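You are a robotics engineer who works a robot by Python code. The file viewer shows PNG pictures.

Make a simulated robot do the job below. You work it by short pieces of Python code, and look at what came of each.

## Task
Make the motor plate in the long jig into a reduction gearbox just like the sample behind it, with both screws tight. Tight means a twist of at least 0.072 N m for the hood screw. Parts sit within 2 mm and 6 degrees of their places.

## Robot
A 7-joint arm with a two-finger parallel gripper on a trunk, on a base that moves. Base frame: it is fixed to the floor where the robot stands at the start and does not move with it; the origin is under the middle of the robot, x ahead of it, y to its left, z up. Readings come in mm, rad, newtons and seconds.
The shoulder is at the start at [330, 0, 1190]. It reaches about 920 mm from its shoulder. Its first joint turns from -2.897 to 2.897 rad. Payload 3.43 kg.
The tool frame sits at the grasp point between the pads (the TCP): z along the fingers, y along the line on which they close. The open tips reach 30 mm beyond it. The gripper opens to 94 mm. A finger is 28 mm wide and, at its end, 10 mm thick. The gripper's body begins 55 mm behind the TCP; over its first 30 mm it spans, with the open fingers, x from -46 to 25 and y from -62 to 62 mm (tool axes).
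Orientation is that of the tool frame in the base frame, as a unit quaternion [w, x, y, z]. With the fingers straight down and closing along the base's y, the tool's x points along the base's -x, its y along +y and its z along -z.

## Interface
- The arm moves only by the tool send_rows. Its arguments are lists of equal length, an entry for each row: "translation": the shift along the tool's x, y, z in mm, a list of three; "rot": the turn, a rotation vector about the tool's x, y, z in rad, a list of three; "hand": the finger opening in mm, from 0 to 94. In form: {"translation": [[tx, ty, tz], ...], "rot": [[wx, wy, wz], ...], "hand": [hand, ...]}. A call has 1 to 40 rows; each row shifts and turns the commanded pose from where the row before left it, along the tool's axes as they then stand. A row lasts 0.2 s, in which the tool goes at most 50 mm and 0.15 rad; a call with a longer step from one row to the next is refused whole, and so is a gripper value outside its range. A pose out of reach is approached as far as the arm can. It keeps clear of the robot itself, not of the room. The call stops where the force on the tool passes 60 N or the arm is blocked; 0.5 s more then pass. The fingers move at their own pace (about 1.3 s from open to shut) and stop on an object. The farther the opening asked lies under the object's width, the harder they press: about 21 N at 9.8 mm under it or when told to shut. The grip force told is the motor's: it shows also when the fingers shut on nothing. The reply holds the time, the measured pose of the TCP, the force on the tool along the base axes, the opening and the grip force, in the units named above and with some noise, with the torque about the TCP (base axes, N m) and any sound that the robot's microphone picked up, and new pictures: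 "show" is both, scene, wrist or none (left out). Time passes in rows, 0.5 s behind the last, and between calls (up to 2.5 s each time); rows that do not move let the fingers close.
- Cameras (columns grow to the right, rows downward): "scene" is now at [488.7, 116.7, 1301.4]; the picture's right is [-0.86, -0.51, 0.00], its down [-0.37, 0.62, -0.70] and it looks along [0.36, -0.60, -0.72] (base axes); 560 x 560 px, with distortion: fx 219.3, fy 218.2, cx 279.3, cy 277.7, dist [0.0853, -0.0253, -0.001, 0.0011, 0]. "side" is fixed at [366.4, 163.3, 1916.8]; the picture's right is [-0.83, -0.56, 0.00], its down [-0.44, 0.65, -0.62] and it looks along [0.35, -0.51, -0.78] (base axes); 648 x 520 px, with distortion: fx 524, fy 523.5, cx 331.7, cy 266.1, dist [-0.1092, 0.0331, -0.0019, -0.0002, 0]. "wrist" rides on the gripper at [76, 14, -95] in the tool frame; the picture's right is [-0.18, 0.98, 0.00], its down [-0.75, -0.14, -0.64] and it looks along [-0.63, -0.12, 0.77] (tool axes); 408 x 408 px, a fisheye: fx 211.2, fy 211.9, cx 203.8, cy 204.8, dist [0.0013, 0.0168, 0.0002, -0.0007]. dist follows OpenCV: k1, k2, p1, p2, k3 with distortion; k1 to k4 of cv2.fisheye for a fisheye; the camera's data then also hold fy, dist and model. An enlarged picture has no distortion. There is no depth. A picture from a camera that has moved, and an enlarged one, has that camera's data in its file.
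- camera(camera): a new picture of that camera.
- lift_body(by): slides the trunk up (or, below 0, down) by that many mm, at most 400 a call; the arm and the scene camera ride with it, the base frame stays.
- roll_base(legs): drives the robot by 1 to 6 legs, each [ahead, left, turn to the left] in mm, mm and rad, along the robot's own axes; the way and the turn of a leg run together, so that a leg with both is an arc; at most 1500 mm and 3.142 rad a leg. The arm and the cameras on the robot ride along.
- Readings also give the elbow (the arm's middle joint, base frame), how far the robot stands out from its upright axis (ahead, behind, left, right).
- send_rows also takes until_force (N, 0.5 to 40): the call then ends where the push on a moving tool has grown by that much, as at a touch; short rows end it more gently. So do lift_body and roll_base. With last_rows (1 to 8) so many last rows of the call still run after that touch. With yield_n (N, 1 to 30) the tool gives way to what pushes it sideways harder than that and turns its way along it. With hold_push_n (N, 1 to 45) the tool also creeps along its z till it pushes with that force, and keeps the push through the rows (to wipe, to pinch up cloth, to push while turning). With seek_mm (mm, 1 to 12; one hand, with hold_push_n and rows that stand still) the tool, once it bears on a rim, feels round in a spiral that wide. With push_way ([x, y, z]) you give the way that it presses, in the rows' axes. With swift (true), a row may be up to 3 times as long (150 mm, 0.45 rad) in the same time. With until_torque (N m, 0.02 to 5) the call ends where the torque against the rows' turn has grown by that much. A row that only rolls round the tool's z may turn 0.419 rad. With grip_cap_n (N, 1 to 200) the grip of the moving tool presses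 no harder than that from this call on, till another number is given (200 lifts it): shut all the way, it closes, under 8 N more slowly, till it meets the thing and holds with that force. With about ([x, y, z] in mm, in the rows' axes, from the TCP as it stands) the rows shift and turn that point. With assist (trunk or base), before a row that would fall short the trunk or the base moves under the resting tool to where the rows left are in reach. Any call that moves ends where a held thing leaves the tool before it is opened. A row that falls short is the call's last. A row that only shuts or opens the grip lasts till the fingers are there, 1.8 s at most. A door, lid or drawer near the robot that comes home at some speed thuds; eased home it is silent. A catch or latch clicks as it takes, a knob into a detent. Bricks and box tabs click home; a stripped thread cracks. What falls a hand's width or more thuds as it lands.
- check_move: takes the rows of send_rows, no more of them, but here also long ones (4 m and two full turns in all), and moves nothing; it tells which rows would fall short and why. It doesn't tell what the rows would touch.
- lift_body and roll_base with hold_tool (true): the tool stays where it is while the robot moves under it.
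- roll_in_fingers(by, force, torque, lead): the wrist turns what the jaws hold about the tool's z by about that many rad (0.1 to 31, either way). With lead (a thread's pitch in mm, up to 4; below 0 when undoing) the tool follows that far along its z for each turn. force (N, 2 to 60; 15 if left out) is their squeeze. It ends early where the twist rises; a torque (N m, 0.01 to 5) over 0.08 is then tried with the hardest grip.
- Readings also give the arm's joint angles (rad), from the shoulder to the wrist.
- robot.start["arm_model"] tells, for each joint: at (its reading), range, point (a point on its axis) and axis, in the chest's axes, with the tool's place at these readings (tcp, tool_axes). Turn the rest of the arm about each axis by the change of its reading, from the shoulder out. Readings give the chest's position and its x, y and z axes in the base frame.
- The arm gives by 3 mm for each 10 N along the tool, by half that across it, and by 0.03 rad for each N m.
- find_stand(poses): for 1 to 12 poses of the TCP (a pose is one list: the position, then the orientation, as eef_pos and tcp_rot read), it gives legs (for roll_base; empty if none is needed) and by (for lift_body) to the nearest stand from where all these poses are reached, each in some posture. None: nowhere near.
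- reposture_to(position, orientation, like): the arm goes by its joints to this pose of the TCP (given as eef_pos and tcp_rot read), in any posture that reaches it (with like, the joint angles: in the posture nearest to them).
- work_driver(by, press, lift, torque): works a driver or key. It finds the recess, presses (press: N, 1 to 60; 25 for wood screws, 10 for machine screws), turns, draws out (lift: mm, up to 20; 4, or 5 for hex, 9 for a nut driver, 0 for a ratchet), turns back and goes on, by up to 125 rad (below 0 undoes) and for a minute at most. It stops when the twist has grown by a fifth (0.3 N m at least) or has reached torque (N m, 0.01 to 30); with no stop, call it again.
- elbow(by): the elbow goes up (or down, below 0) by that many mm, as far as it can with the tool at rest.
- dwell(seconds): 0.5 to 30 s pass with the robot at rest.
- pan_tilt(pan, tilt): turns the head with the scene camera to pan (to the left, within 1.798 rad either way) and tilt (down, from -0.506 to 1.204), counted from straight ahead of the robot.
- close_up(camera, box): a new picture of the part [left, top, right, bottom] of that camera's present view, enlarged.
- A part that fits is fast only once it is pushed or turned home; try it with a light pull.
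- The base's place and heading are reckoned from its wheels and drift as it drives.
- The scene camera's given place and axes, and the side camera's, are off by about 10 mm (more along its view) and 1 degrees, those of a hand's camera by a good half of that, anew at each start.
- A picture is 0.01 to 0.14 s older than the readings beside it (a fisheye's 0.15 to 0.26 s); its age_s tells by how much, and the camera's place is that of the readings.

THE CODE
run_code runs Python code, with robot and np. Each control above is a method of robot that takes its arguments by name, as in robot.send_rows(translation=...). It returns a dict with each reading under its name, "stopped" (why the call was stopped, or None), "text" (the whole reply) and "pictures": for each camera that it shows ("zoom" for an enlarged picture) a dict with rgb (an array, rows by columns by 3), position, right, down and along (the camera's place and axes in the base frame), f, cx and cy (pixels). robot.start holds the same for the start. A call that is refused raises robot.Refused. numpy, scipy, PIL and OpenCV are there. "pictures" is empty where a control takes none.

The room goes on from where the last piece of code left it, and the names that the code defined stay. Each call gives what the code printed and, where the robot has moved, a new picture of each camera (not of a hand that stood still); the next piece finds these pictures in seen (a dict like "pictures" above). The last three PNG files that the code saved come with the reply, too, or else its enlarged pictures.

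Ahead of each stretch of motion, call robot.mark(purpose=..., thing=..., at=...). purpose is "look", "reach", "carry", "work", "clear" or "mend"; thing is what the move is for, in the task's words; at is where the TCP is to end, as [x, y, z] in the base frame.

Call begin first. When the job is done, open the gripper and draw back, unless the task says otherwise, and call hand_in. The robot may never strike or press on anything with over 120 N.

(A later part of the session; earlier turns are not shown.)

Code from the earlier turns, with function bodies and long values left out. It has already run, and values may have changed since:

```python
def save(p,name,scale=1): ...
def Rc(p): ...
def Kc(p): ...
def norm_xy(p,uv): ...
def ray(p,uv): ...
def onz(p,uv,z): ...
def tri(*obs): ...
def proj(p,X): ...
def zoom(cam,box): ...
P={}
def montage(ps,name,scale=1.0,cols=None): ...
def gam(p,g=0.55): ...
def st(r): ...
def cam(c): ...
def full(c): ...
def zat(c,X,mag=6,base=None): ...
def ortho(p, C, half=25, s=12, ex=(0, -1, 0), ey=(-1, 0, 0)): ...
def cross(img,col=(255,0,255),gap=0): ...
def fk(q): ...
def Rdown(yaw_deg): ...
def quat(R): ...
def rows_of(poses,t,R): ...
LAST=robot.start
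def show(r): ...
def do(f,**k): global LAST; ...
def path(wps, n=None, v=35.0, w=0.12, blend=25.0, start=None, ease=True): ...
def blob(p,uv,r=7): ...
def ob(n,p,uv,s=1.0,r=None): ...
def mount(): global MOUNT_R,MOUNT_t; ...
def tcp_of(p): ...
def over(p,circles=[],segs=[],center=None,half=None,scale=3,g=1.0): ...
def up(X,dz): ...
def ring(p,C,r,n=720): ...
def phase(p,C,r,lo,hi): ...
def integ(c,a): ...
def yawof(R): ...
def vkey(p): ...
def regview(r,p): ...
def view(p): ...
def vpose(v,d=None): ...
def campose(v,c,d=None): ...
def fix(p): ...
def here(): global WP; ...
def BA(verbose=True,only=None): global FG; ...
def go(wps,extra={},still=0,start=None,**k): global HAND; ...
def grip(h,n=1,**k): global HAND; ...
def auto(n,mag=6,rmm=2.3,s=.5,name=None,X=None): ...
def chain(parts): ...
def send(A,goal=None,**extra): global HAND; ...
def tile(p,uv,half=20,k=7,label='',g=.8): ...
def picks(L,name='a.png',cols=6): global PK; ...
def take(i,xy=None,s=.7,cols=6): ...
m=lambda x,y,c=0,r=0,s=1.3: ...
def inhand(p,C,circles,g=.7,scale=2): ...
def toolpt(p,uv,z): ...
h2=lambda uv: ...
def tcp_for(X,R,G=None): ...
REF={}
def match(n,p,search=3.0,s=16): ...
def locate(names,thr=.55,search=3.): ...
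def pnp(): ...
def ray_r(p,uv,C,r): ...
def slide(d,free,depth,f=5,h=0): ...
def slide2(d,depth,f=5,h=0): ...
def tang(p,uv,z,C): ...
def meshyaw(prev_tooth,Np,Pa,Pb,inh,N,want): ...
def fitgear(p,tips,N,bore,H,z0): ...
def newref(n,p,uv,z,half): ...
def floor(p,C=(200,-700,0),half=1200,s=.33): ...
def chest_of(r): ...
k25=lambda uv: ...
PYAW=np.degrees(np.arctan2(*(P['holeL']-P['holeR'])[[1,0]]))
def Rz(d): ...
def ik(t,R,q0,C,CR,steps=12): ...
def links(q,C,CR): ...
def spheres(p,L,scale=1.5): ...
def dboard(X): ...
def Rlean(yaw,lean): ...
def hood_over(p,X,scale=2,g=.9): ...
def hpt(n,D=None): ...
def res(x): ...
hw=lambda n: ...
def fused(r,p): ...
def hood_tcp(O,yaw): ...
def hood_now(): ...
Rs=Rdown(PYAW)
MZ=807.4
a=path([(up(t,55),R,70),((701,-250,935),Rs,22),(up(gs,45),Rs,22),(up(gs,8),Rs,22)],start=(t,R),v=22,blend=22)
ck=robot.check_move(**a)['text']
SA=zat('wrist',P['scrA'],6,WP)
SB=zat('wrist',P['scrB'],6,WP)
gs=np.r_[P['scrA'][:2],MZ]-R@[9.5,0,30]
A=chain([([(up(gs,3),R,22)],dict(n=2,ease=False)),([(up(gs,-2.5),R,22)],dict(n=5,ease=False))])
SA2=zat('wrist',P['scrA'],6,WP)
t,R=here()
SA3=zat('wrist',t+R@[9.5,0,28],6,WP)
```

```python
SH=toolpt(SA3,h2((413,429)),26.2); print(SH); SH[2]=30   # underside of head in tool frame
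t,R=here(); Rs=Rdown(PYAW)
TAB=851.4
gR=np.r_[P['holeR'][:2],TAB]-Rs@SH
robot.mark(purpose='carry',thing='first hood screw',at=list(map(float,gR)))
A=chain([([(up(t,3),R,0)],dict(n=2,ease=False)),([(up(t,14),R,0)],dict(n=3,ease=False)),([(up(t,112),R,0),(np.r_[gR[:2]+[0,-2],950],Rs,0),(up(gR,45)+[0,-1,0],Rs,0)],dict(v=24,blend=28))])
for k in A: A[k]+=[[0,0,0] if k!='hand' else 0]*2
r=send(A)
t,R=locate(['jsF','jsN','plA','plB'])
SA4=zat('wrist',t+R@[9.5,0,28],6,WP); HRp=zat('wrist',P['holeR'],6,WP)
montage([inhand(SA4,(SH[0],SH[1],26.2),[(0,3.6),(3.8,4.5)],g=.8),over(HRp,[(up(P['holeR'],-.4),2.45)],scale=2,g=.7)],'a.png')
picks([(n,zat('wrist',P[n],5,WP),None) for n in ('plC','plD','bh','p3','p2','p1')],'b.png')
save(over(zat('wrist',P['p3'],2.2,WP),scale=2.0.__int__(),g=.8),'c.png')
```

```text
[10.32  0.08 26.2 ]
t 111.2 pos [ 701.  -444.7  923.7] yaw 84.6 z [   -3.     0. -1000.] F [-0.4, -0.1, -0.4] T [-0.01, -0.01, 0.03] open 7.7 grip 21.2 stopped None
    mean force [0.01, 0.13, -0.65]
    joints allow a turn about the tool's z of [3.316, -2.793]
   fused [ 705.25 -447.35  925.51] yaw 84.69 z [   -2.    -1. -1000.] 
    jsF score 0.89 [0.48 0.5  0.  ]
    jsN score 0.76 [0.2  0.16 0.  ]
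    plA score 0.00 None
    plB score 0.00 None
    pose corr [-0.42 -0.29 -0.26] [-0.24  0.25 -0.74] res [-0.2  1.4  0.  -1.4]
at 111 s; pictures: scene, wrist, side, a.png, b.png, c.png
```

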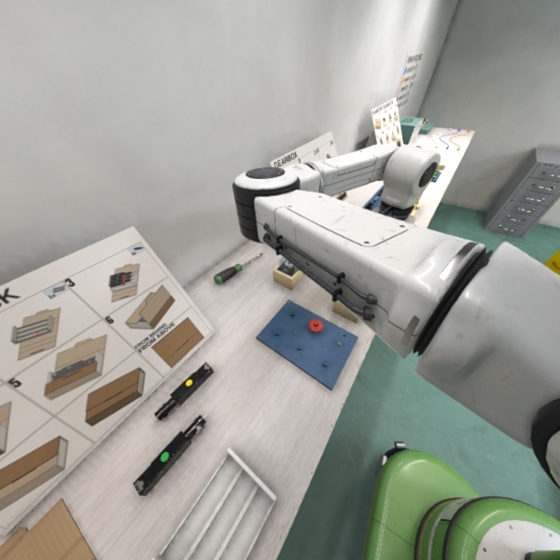

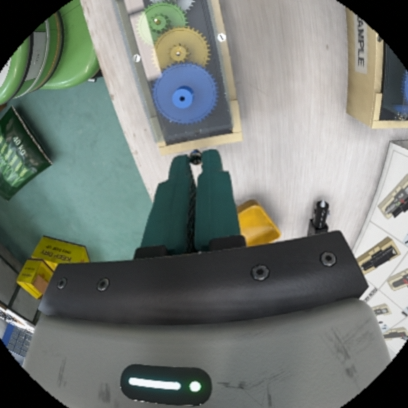

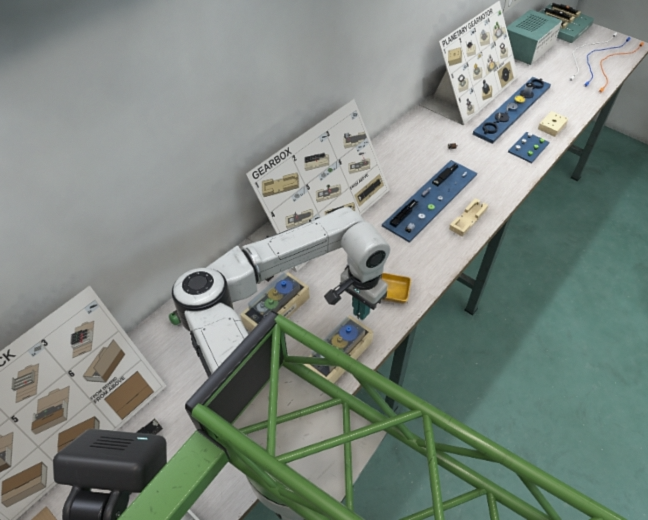

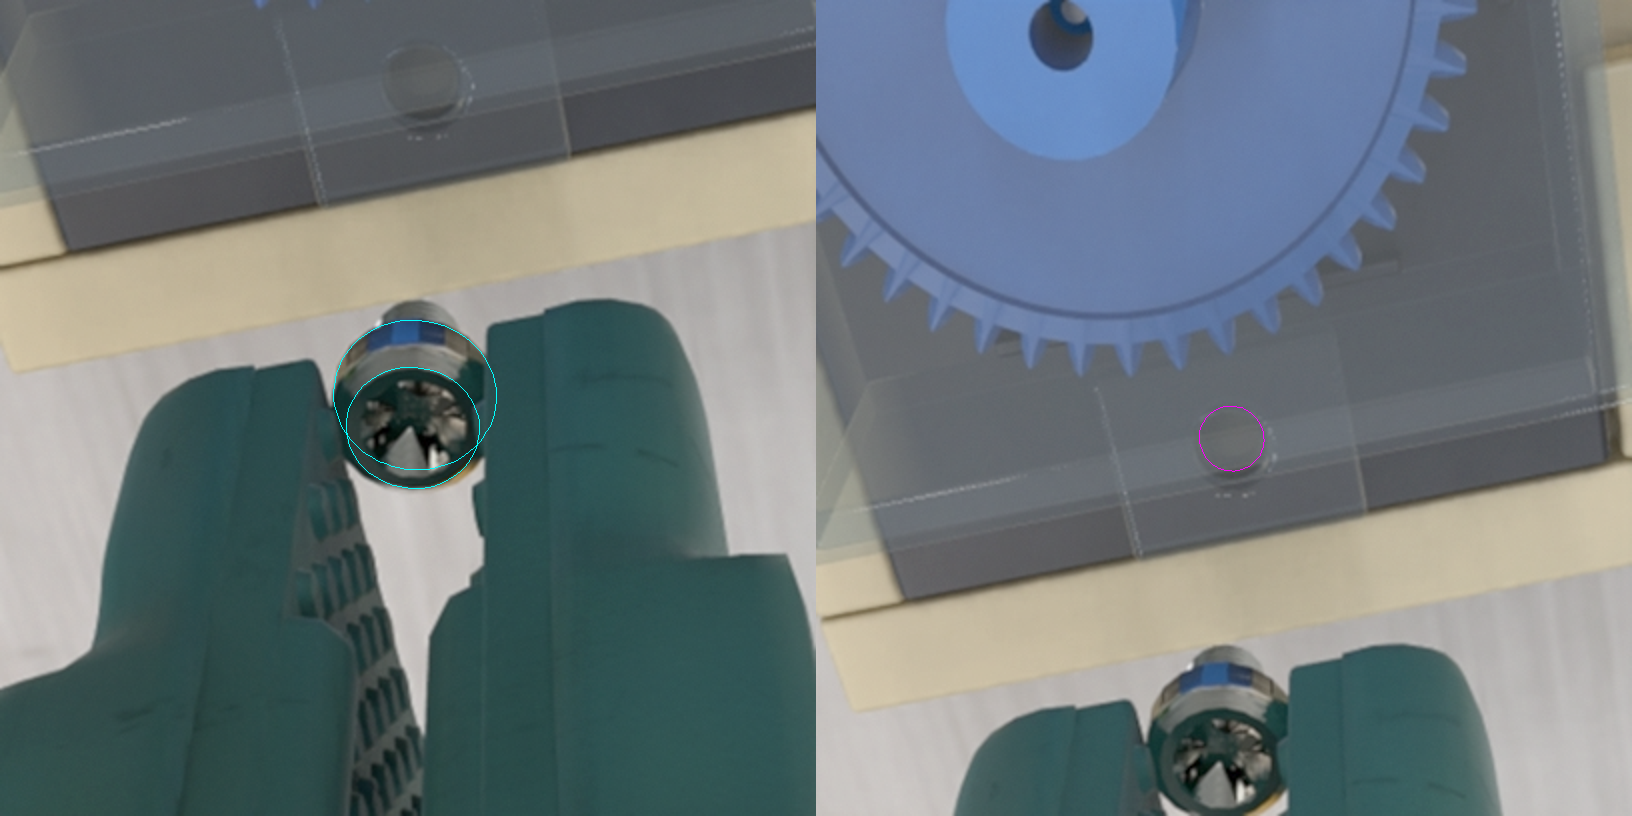

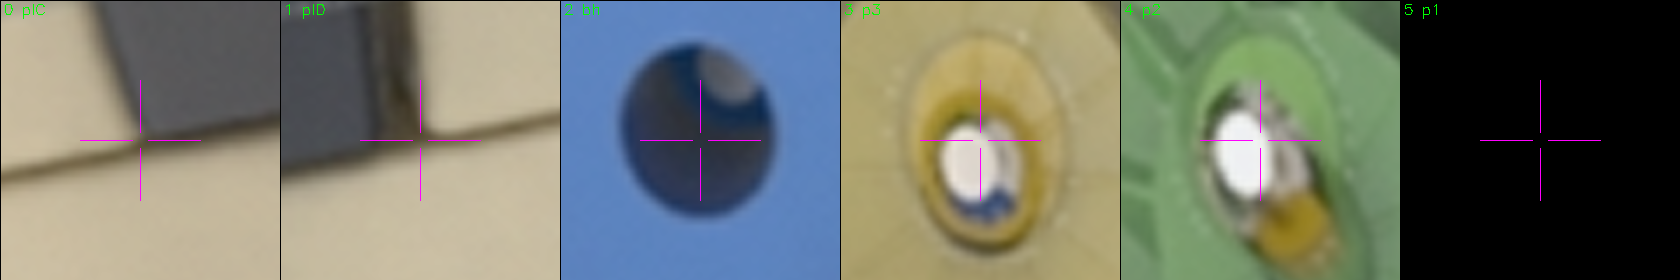

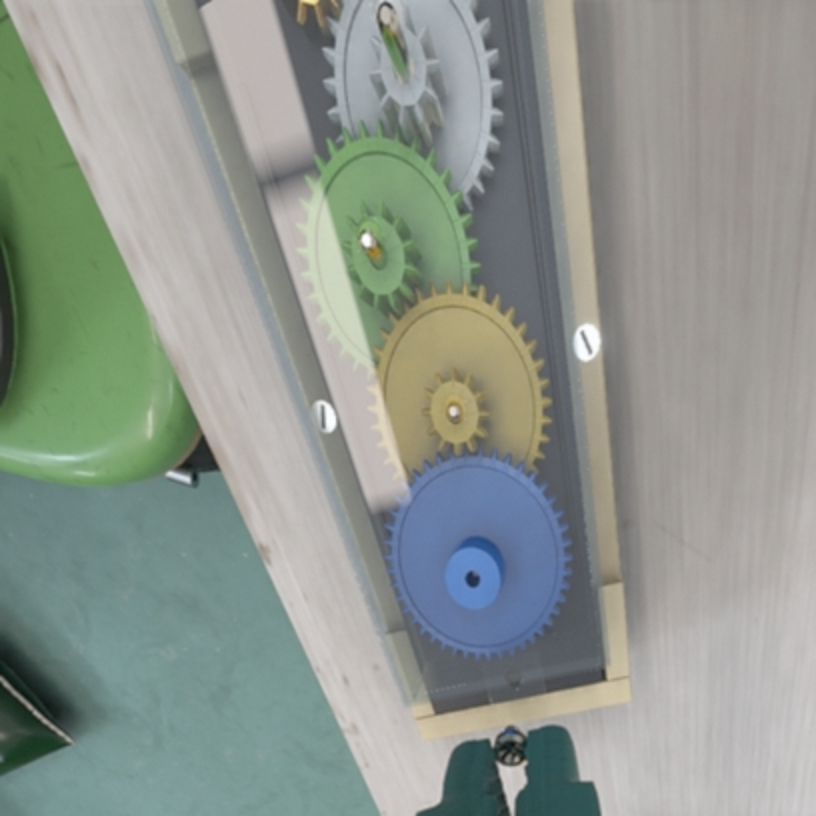

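```python
take(0,(140,150)); take(1,(430,146)); take(2,(699,130),2)
REF['plC']=(PK[0][1],4); REF['plD']=(PK[1][1],4); REF['bh']=(PK[2][1],2.2)
t,R=pnp()
HRw=onz(fix(HRp),h2((417,441)),849.6); print(HRw,P['holeR'])
for z in (36,37,38,39): print(z,toolpt(SA4,h2((412,300)),z))
ST=np.r_[SH[:2],38.]
goal=np.r_[HRw[:2],TAB+3]-R@ST
r=go([(goal,R,0)],v=9,still=2)
t,R=locate(['plC','plD','jsF','jsN']); print('tip off',t+R@ST-HRw)
SA5=zat('wrist',t+R@[12,0,33],6,WP)
save(over(SA5,[(HRw,2.45),(t+R@ST,2.3,(0,255,0))],scale=3,g=.7),'a.png')
```

```text
pose corr [-0.52 -0.26 -0.68] [ 0.08  0.19 -1.14] res [ 0.4  1.2 -0.2 -1.2  0.4 -0.5 -0.9 -0.   0.2  1. ]
[ 705.45 -435.83  849.6 ] [ 705.44 -435.84  849.99]
36 [13.27  0.38 36.  ]
37 [12.83  0.25 37.  ]
38 [12.4   0.11 38.  ]
39 [11.96 -0.02 39.  ]
t 113.1 pos [ 701.4 -442.2  893.1] yaw 84.6 z [   -3.     0. -1000.] F [-0.4, -0.1, 0.4] T [-0.01, 0.0, 0.01] open 7.7 grip 21.0 stopped None
    mean force [-0.03, 0.07, -0.26]
    joints allow a turn about the tool's z of [3.316, -2.793]
   fused [ 705.24 -445.32  893.23] yaw 84.70 z [   -1.    -0. -1000.]  err to goal [0.77 0.75 0.82]
    plC score 0.93 [0.64 0.17 0.  ]
    plD score 0.79 [1.39 0.25 0.  ]
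    jsF score 0.85 [0.88 0.8  0.  ]
    jsN score 0.52 [0.49 0.42 0.  ]
    pose corr [-1.06 -0.62 -0.8 ] [-0.08 -0.08 -1.5 ] res [ 0.7 -0.6 -3.   0.6  1.3  0. ]
tip off [-0.27  0.14  4.83]
at 113 s; pictures: scene, wrist, side, a.png
```

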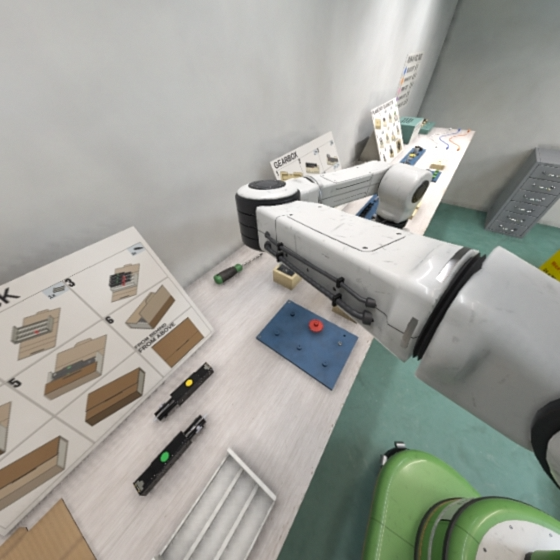

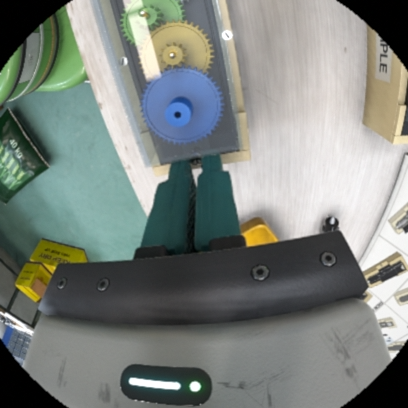

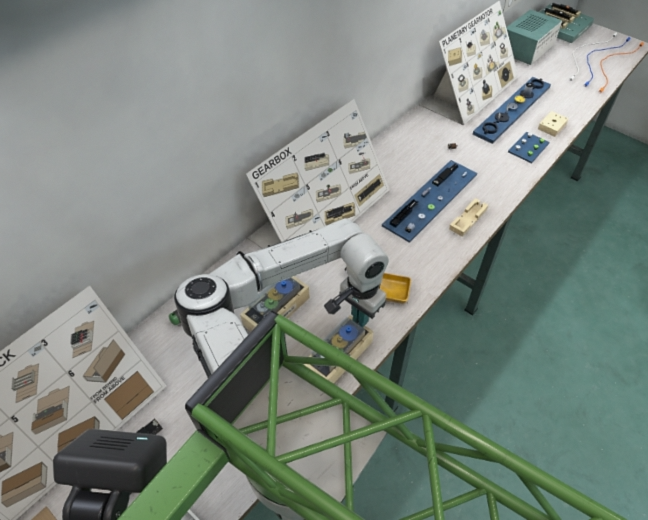

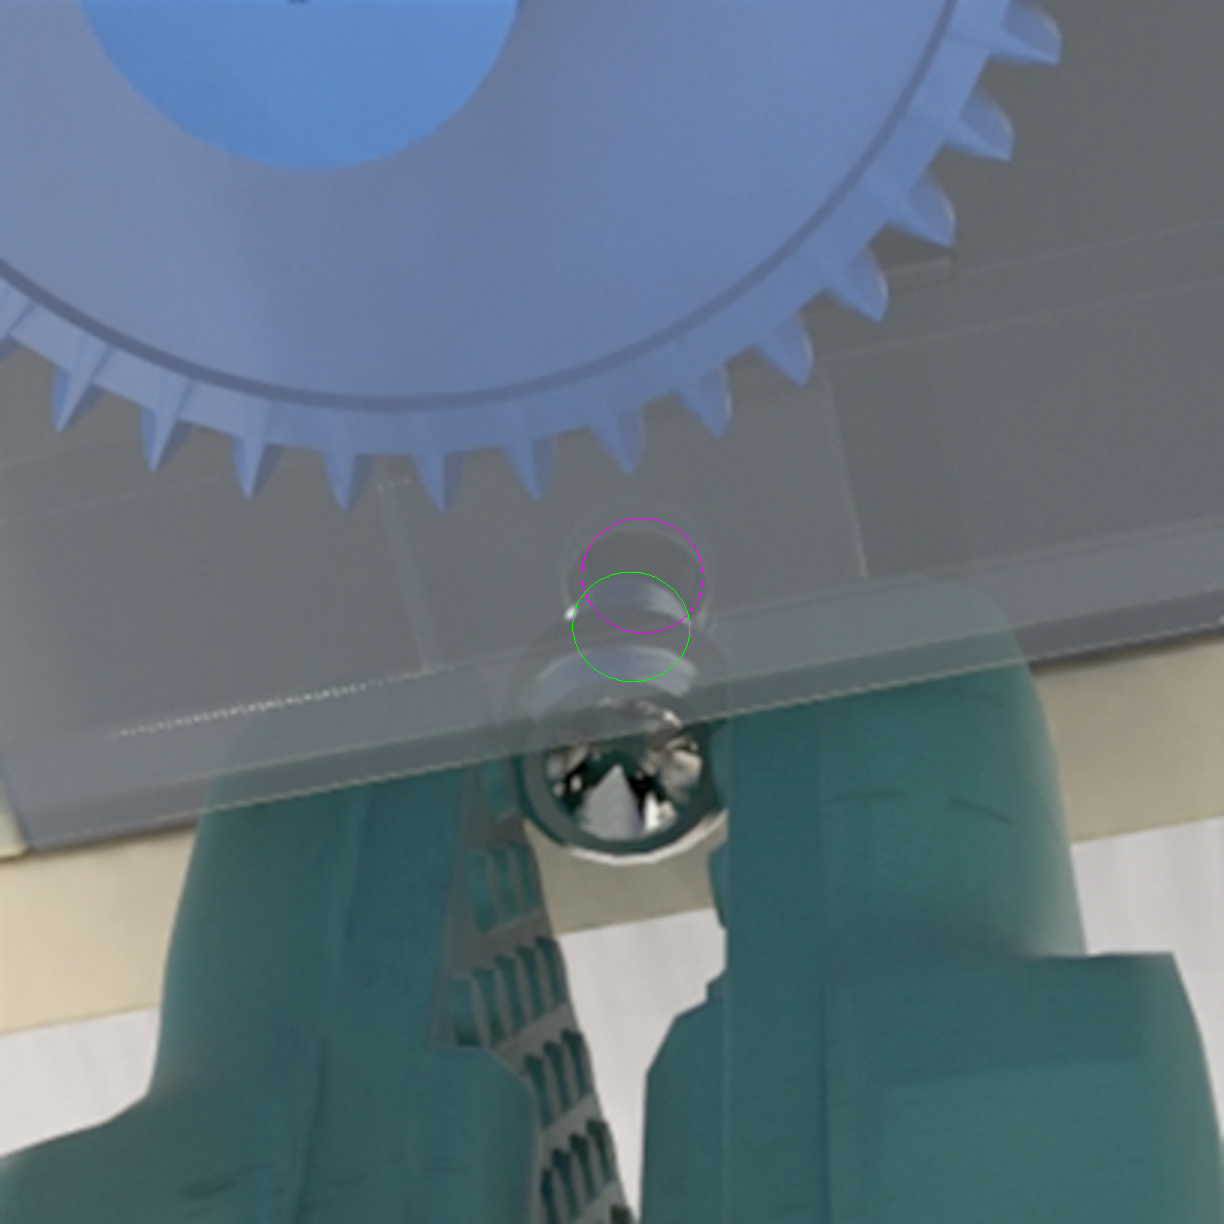

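```python
t,R=here()
A=chain([([(t+[.2,-.1,-1.5],R,0)],dict(n=1,ease=False)),([(t+[.2,-.1,-11],R,0)],dict(n=12,ease=False))])
r=send(A,until_force=2.5)
t,R=locate(['plC','plD','jsF','jsN']); print('tip off',t+R@ST-HRw)
SA6=zat('wrist',t+R@[12,0,33],6,WP)
save(over(SA6,[(HRw,2.45),(t+R@ST,2.3,(0,255,0)),(t+R@[ST[0],ST[1],26.2],3.6,(0,255,0))],scale=3,g=.7),'a.png')
```

```text
t 115.5 pos [ 700.9 -442.3  886.2] yaw 84.6 z [   -3.     0. -1000.] F [-0.8, 1.0, 1.0] T [0.04, 0.0, 0.02] open 7.7 grip 20.6 stopped stopped in row 9: the force on the tool changed by as much as was asked; the commanded pose now lies on the row's line, as far along as the tool got
    joints allow a turn about the tool's z of [3.316, -2.793]
    stopped in row 9 the force on the tool changed by as much as was asked; the commanded pose now lies on the row's line, as far along as the tool got
   fused [ 705.13 -445.42  887.14] yaw 84.64 z [   -1.    -1. -1000.] 
    plC score 0.85 [0.56 0.6  0.  ]
    plD score 0.77 [0.96 0.64 0.  ]
    jsF score 0.83 [0.48 0.61 0.  ]
    jsN score 0.51 [ 0.08 -0.37  0.  ]
    pose corr [-0.67 -0.59  0.04] [ 0.04 -0.15 -0.81] res [ 1.1 -0.2 -3.   0.8  0.9 -0.5]
tip off [ 0.05  0.05 -0.44]
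at 115 s; pictures: scene, wrist, side, a.png
```

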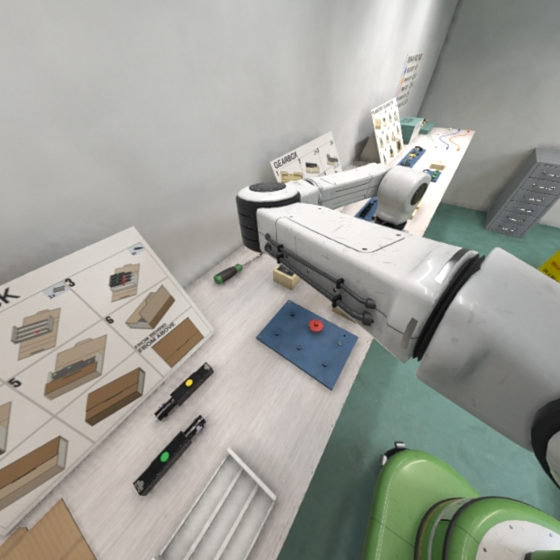

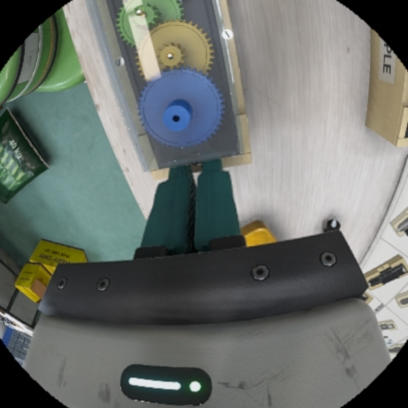

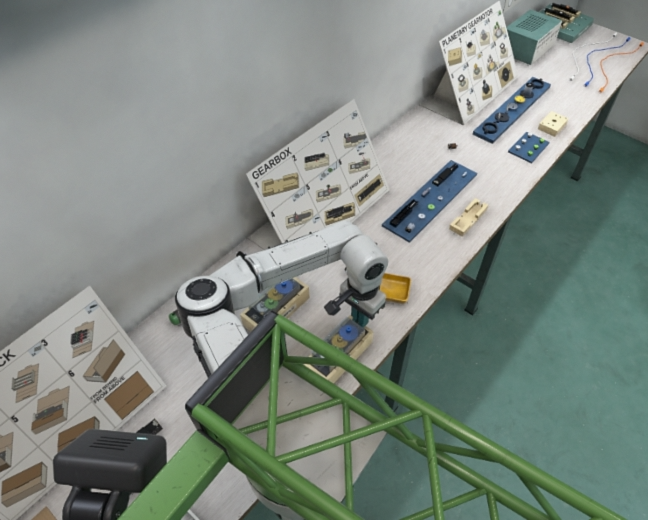

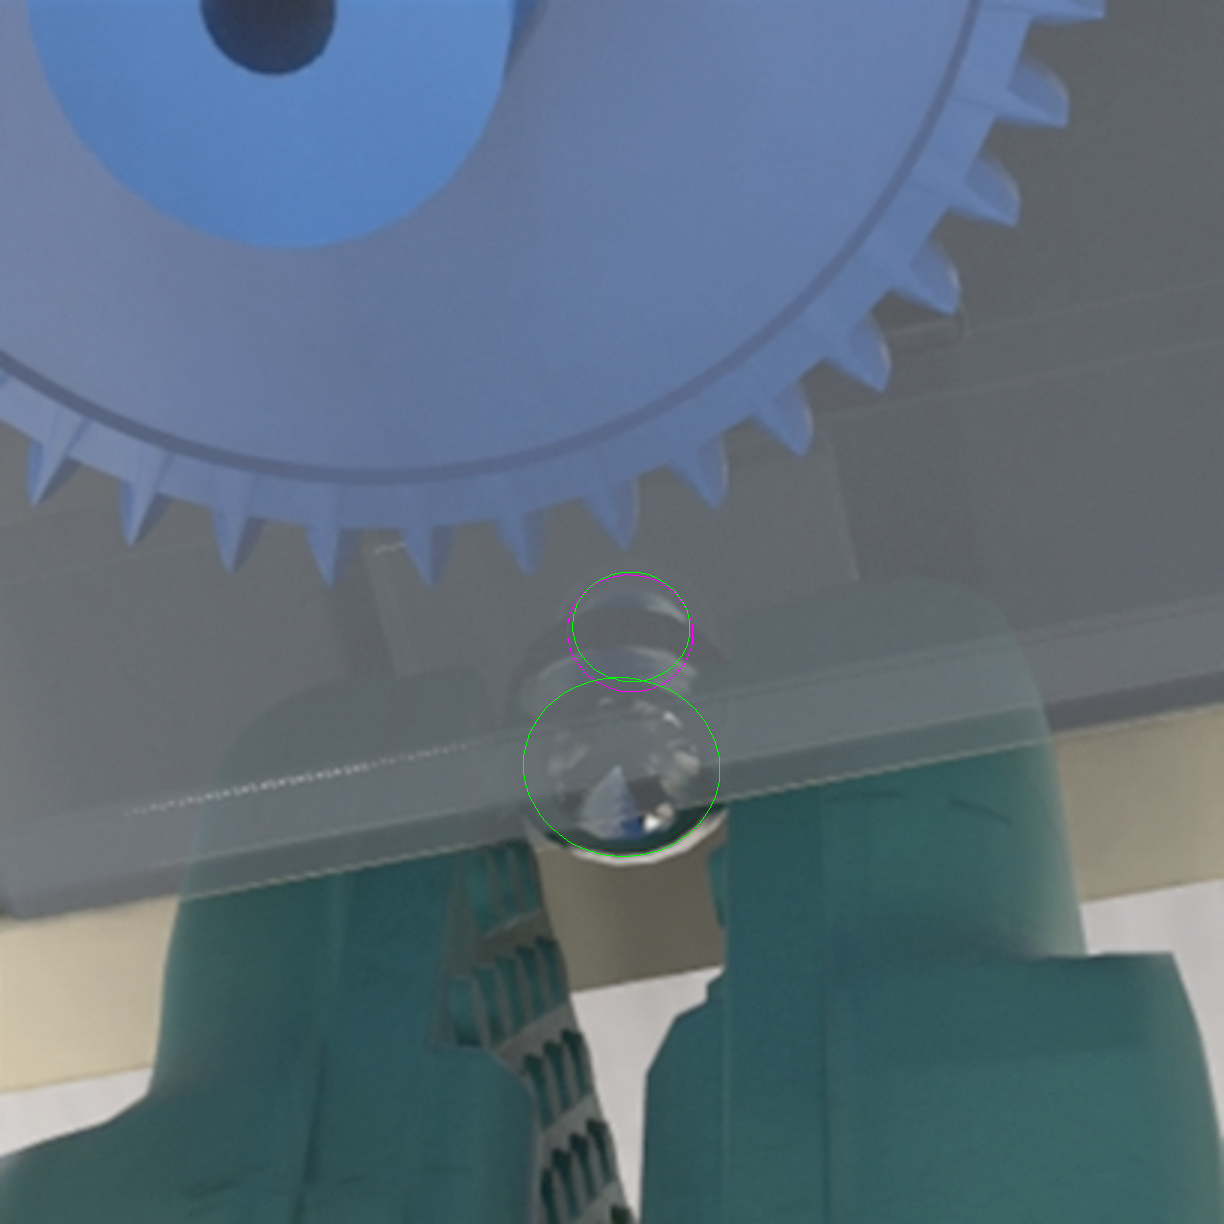

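```python
t,R=here()
robot.mark(purpose='work',thing='first hood screw',at=list(map(float,t)))
r=send(dict(translation=[[0,0,.5]]*6,rot=[[0,0,0]]*6,hand=[0]*6),until_force=6)
print(r['text'])
t,R=locate(['plC','plD','jsF']); print('tip off',t+R@ST-HRw)
SA7=zat('wrist',t+R@[12,0,33],6,WP)
sd=zat('side',P['holeR'],6)
montage([over(SA7,[(HRw,2.45),(t+R@ST,2.3,(0,255,0)),(t+R@[ST[0],ST[1],26.2],3.6,(0,255,0))],scale=2,g=.7),sd],'a.png')
```

```text
t 117.5 pos [ 700.9 -442.3  886.2] yaw 84.6 z [   -1.     1. -1000.] F [-0.4, -0.4, 1.1] T [-0.01, -0.03, 0.01] open 7.7 grip 20.9 stopped stopped in row 6: the force on the tool changed by as much as was asked; the commanded pose now lies on the row's line, as far along as the tool got
    joints allow a turn about the tool's z of [3.316, -2.793]
    stopped in row 6 the force on the tool changed by as much as was asked; the commanded pose now lies on the row's line, as far along as the tool got
   fused [ 705.17 -445.06  886.84] yaw 84.66 z [   -0.     0. -1000.] 
time: 117.5
eef_pos: [700.9, -442.3, 886.2]
tcp_rot: [-0.001, 0.74, 0.673, 0.0]
wrist_force: [-0.4, -0.4, 1.1]
ft_torque: [-0.01, -0.03, 0.01]
opening: 7.7
finger_force: 20.9
joint angles: [0.318, 1.41, 1.67, 1.676, -1.401, -1.491, -0.342]
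elbow: [862.7, -160.2, 1125.9]
joints allow a turn about the tool's z of: [3.316, -2.793]
trunk travel left (down, up): [-383.0, 227.0]
robot x, y, heading: [195.1, -7.1, 0.002]
stands out: [738.0, 450.0, 307.0, 506.0]
chest position: [527.8, -8.8, 1187.2]
chest axes: [[1.0, 0.0012, -0.0002], [-0.0012, 1.0, 0.0001], [0.0002, -0.0001, 1.0]]
head pan, tilt: [-1.035, 0.799]
stopped in row 6: the force on the tool changed by as much as was asked; the commanded pose now lies on the row's line, as far along as the tool got
    plC score 0.84 [0.68 1.11 0.  ]
    plD score 0.77 [0.93 1.23 0.  ]
    jsF score 0.82 [0.4  1.07 0.  ]
    pose corr [-0.68 -1.04  0.25] [ 0.   -0.19 -1.23] res [ 0.8 -0.2 -2.6  1.   1.2 -0.5]
tip off [ 0.07  0.   -0.51]
at 117 s; pictures: scene, wrist, side, a.png
```

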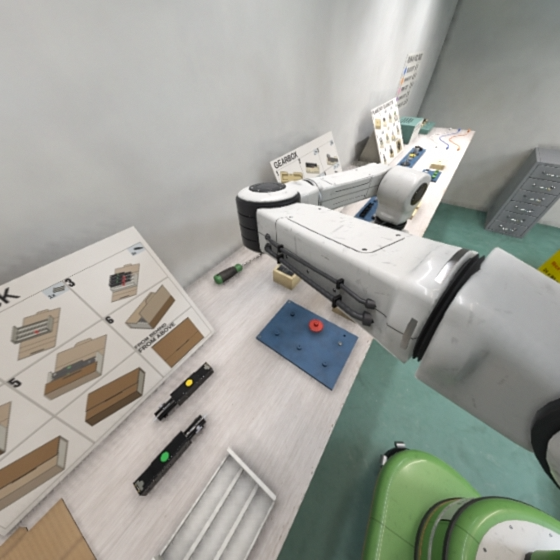

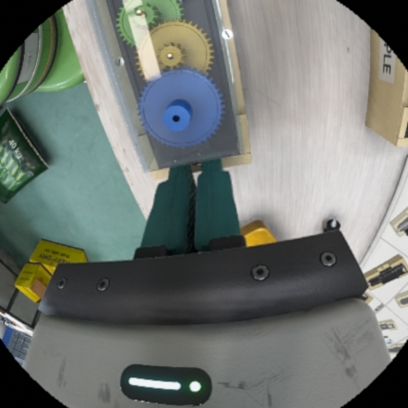

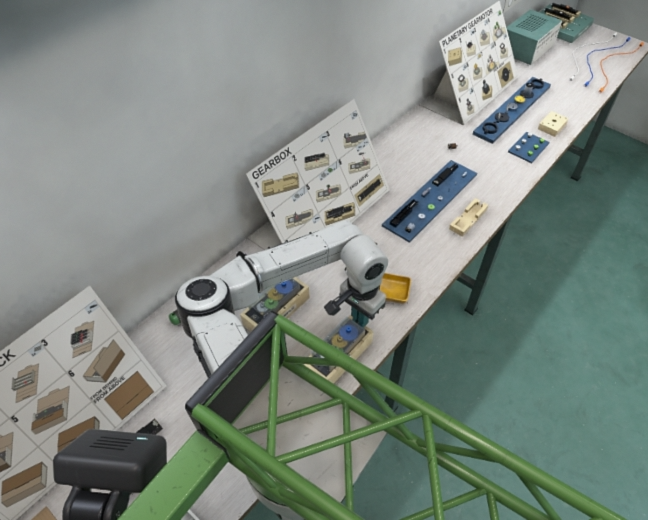

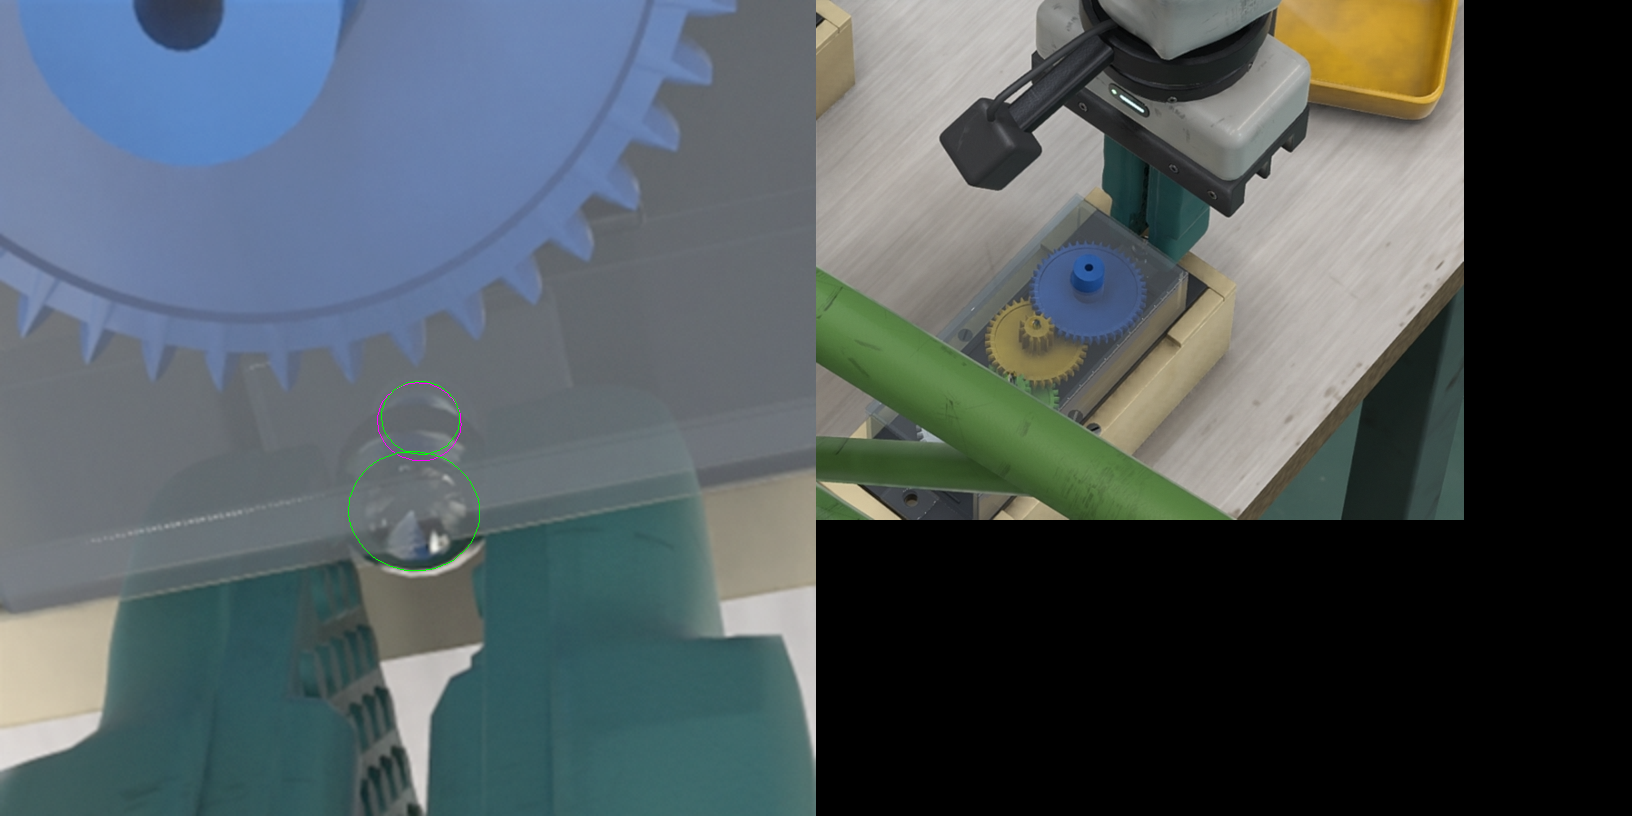

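```python
t,R=here(); HEADR=t+R@[ST[0],ST[1],26.2]; print(HEADR)
robot.mark(purpose='clear',thing='first hood screw',at=list(map(float,up(t,50))))
r=grip(22)
t,R=locate(['plC','jsF','bh'])
SA8=zat('wrist',HEADR,6,WP); sd=zat('side',P['holeR'],6)
montage([over(SA8,[(HRw,2.45),(HEADR,3.6,(0,255,0))],scale=2,g=.7),sd],'a.png')
```

```text
[ 705.53 -435.83  860.89]
t 118.2 pos [ 700.  -441.2  886.7] yaw 84.6 z [   -3.     0. -1000.] F [0.3, -0.2, 0.1] T [-0.04, -0.02, 0.0] open 22.1 grip 0.1 stopped None
    mean force [-0.19, -0.31, 0.23]
    joints allow a turn about the tool's z of [3.316, -2.793]
    plC score 0.54 [-0.02  0.87  0.  ]
    jsF score 0.80 [-0.04  0.97  0.  ]
    bh score 0.88 [0.11 1.34 0.  ]
    pose corr [ 0.04 -1.14  0.65] [0.58 0.1  0.45] res [-0.5 -0.6  0.4  0.6]
at 118 s; pictures: scene, wrist, side, a.png
```

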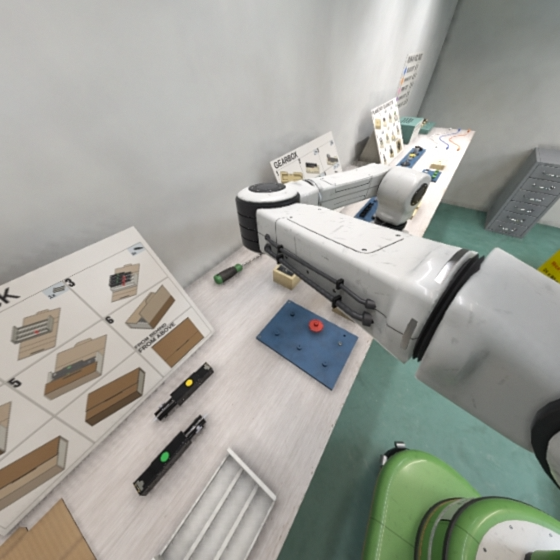

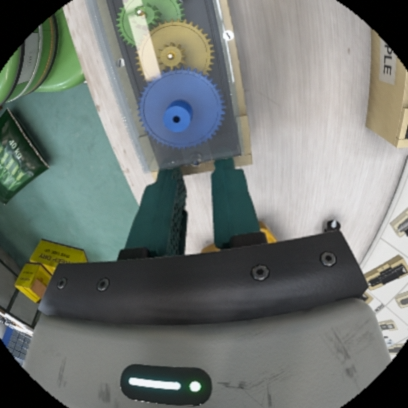

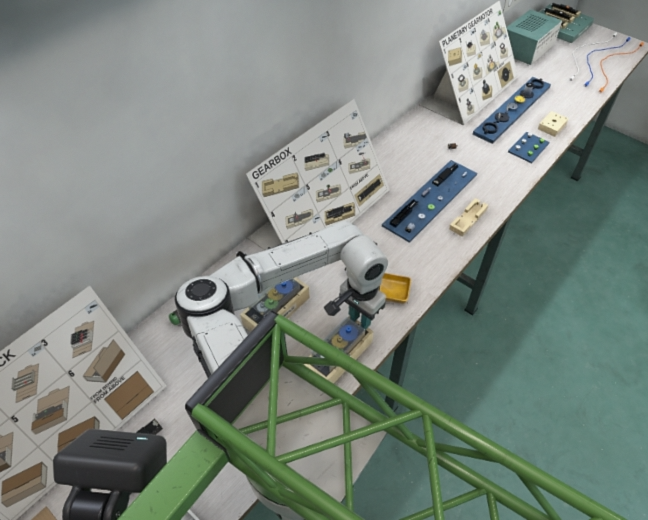

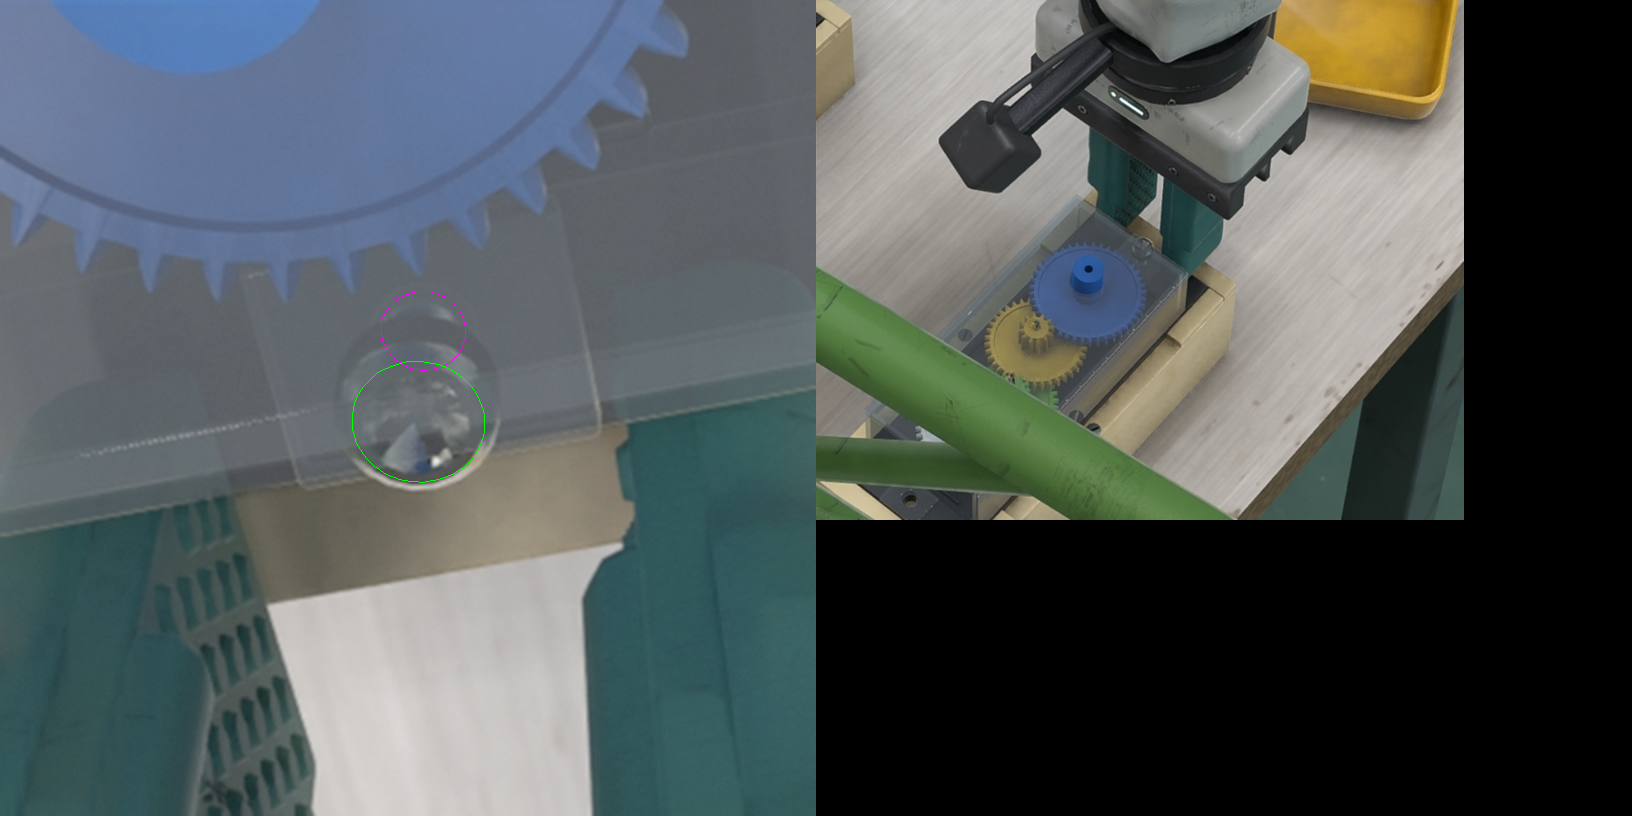

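```python
ODOt=np.array([4.1,-2.8,-.3])
t,R=here(); Rb=Rdown(-5.6)
gs=np.r_[P['scrB'][:2],MZ]-Rb@[9.5,0,30]
WB=[(up(t,58)+[0,-4,0],R,22),((696,-225,945),Rdown(5),22),(up(gs,50),Rb,22),(up(gs,8),Rb,22)]
a=path(WB,start=(t,R),v=24,blend=22,w=.13); print(len(a['hand']),robot.check_move(**a)['text'])
C_,CR_=chest_of(LAST); q,e=ik(gs-ODOt,Rb,LAST['joint angles'],C_,CR_); print(q,e)
RL=Rdown(PYAW-180); gL=np.r_[P['holeL'][:2],TAB+6]-RL@SH; q,e=ik(gL-ODOt,RL,q,C_,CR_); print(q,e)
```

```text
21 every row is in reach
[-0.21  1.56  2.07  2.36 -1.19 -1.23  1.03] 8.572627643615805e-16
[ 0.03  1.77  2.01  2.14 -1.51 -1.09  2.68] 7.221522916110325e-16
at 118 s; pictures: scene, wrist, side
```

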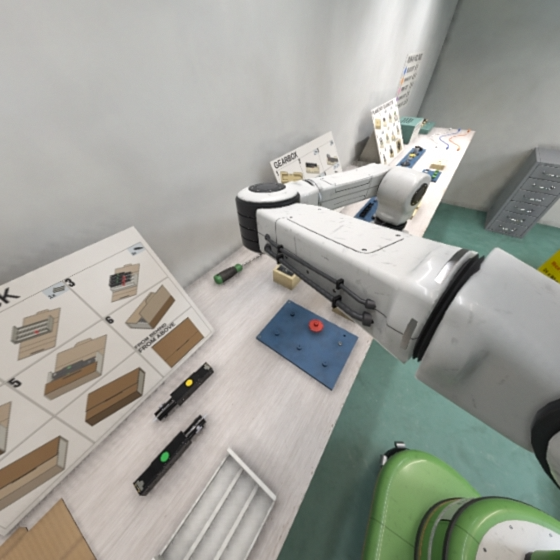

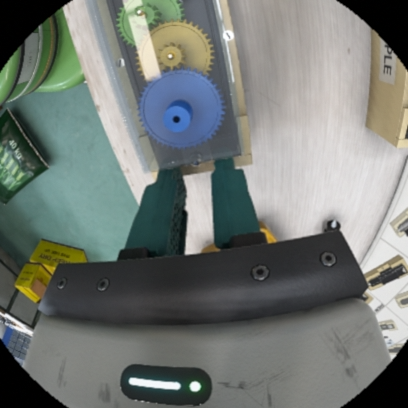

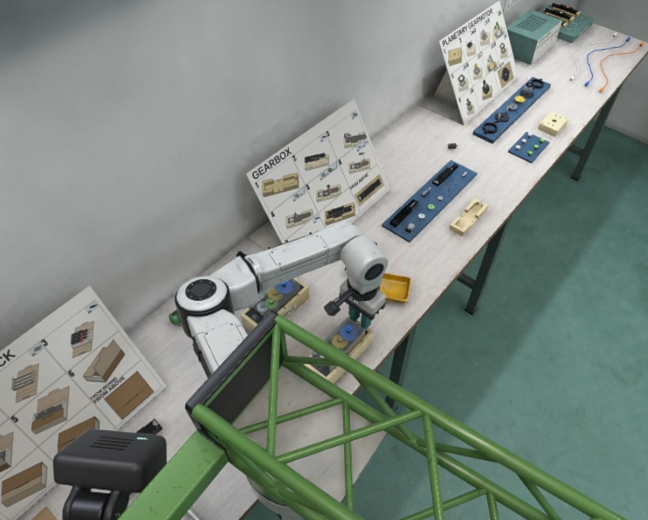

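```python
robot.mark(purpose='reach',thing='second hood screw',at=list(map(float,gs)))
r=go(WB,v=24,blend=22,w=.13,still=2)
t,R=here()
SB=zat('wrist',P['scrB'],6,WP); SR=auto('red')
save(over(SB,[(P['scrB'],3.6)],scale=2,g=.8),'a.png')
```

```text
t 122.9 pos [ 690.7 -190.4  844.1] yaw -5.6 z [    0.     2. -1000.] F [-0.4, 0.6, 0.3] T [-0.06, -0.01, 0.0] open 22.1 grip 0.1 stopped None
    mean force [-0.11, 0.02, -0.88]
    joints allow a turn about the tool's z of [2.269, -4.538]
   fused [ 695.14 -193.69  844.2 ] yaw -5.55 z [   -0.     2. -1000.]  err to goal [ 0.69 -0.95 -1.2 ]
red pred [222.16 241.91] found [230.26 253.77]
at 123 s; pictures: scene, wrist, side, a.png
```

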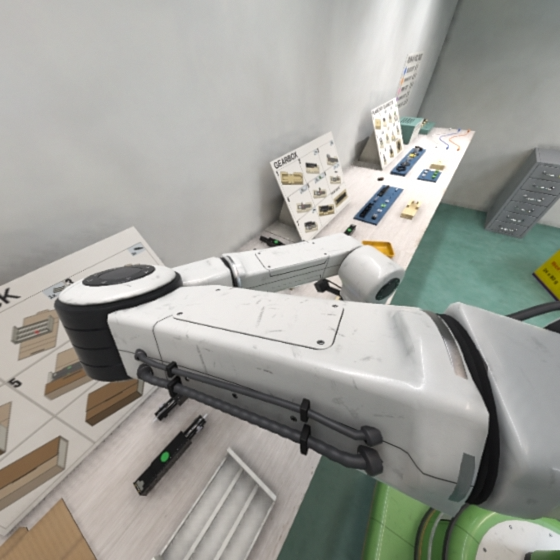

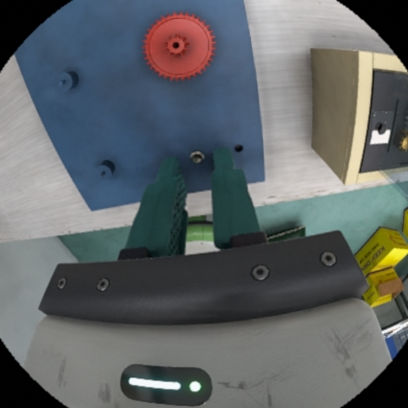

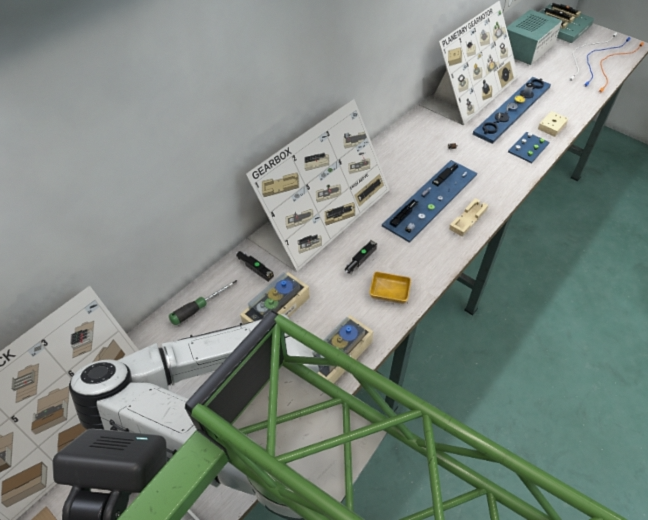

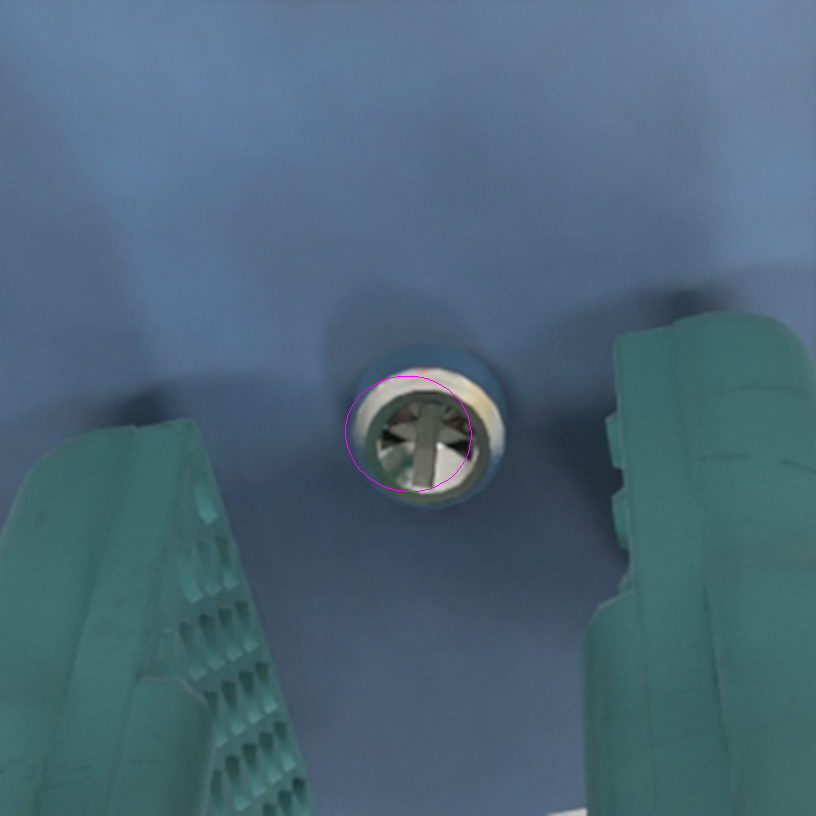

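```python
ob('scrB',SB,h2((427,448)),.7)
t,R=pnp(); print(t,R.T@(P['scrB']-t))
gs=np.r_[P['scrB'][:2],MZ]-R@[9.7,0,30]
A=chain([([(up(gs,3),R,22)],dict(n=2,ease=False)),([(up(gs,-2.5),R,22)],dict(n=5,ease=False))])
r=send(A,gs,until_force=2.5)
REF['scrB']=(SB,4)
t,R=locate(['scrB']); e=R.T@(P['scrB']-t); print(e)
SB2=zat('wrist',P['scrB'],6,WP)
save(over(SB2,[(P['scrB'],3.6)],scale=2,g=.8),'a.png')
```

```text
pose corr [1.26 0.6  0.34] [ 0.36 -0.03 -0.91] res [ 0.5 -0.3 -1.   0.3]
[ 696.4  -193.09  844.55] [ 7.54 -0.09 33.53]
t 124.8 pos [ 690.  -189.8  839.1] yaw -5.6 z [    0.    -0. -1000.] F [-0.6, -0.3, 1.2] T [0.02, 0.01, 0.01] open 22.0 grip 0.0 stopped stopped in row 7: the force on the tool changed by as much as was asked; the commanded pose now lies on the row's line, as far along as the tool got
    joints allow a turn about the tool's z of [2.443, -4.538]
    stopped in row 7 the force on the tool changed by as much as was asked; the commanded pose now lies on the row's line, as far along as the tool got
   fused [ 692.03 -192.91  838.71] yaw -5.59 z [   -1.    -1. -1000.] [-2.23 -0.13  1.31]
    scrB score 0.80 [-1.85 -0.75  0.  ]
    pose corr [ 1.67  0.79 -0.31] [ 0.1  -0.12  0.04] res [-0.3 -0.2]
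[10.35  0.54 27.38]
at 125 s; pictures: scene, wrist, side, a.png
```

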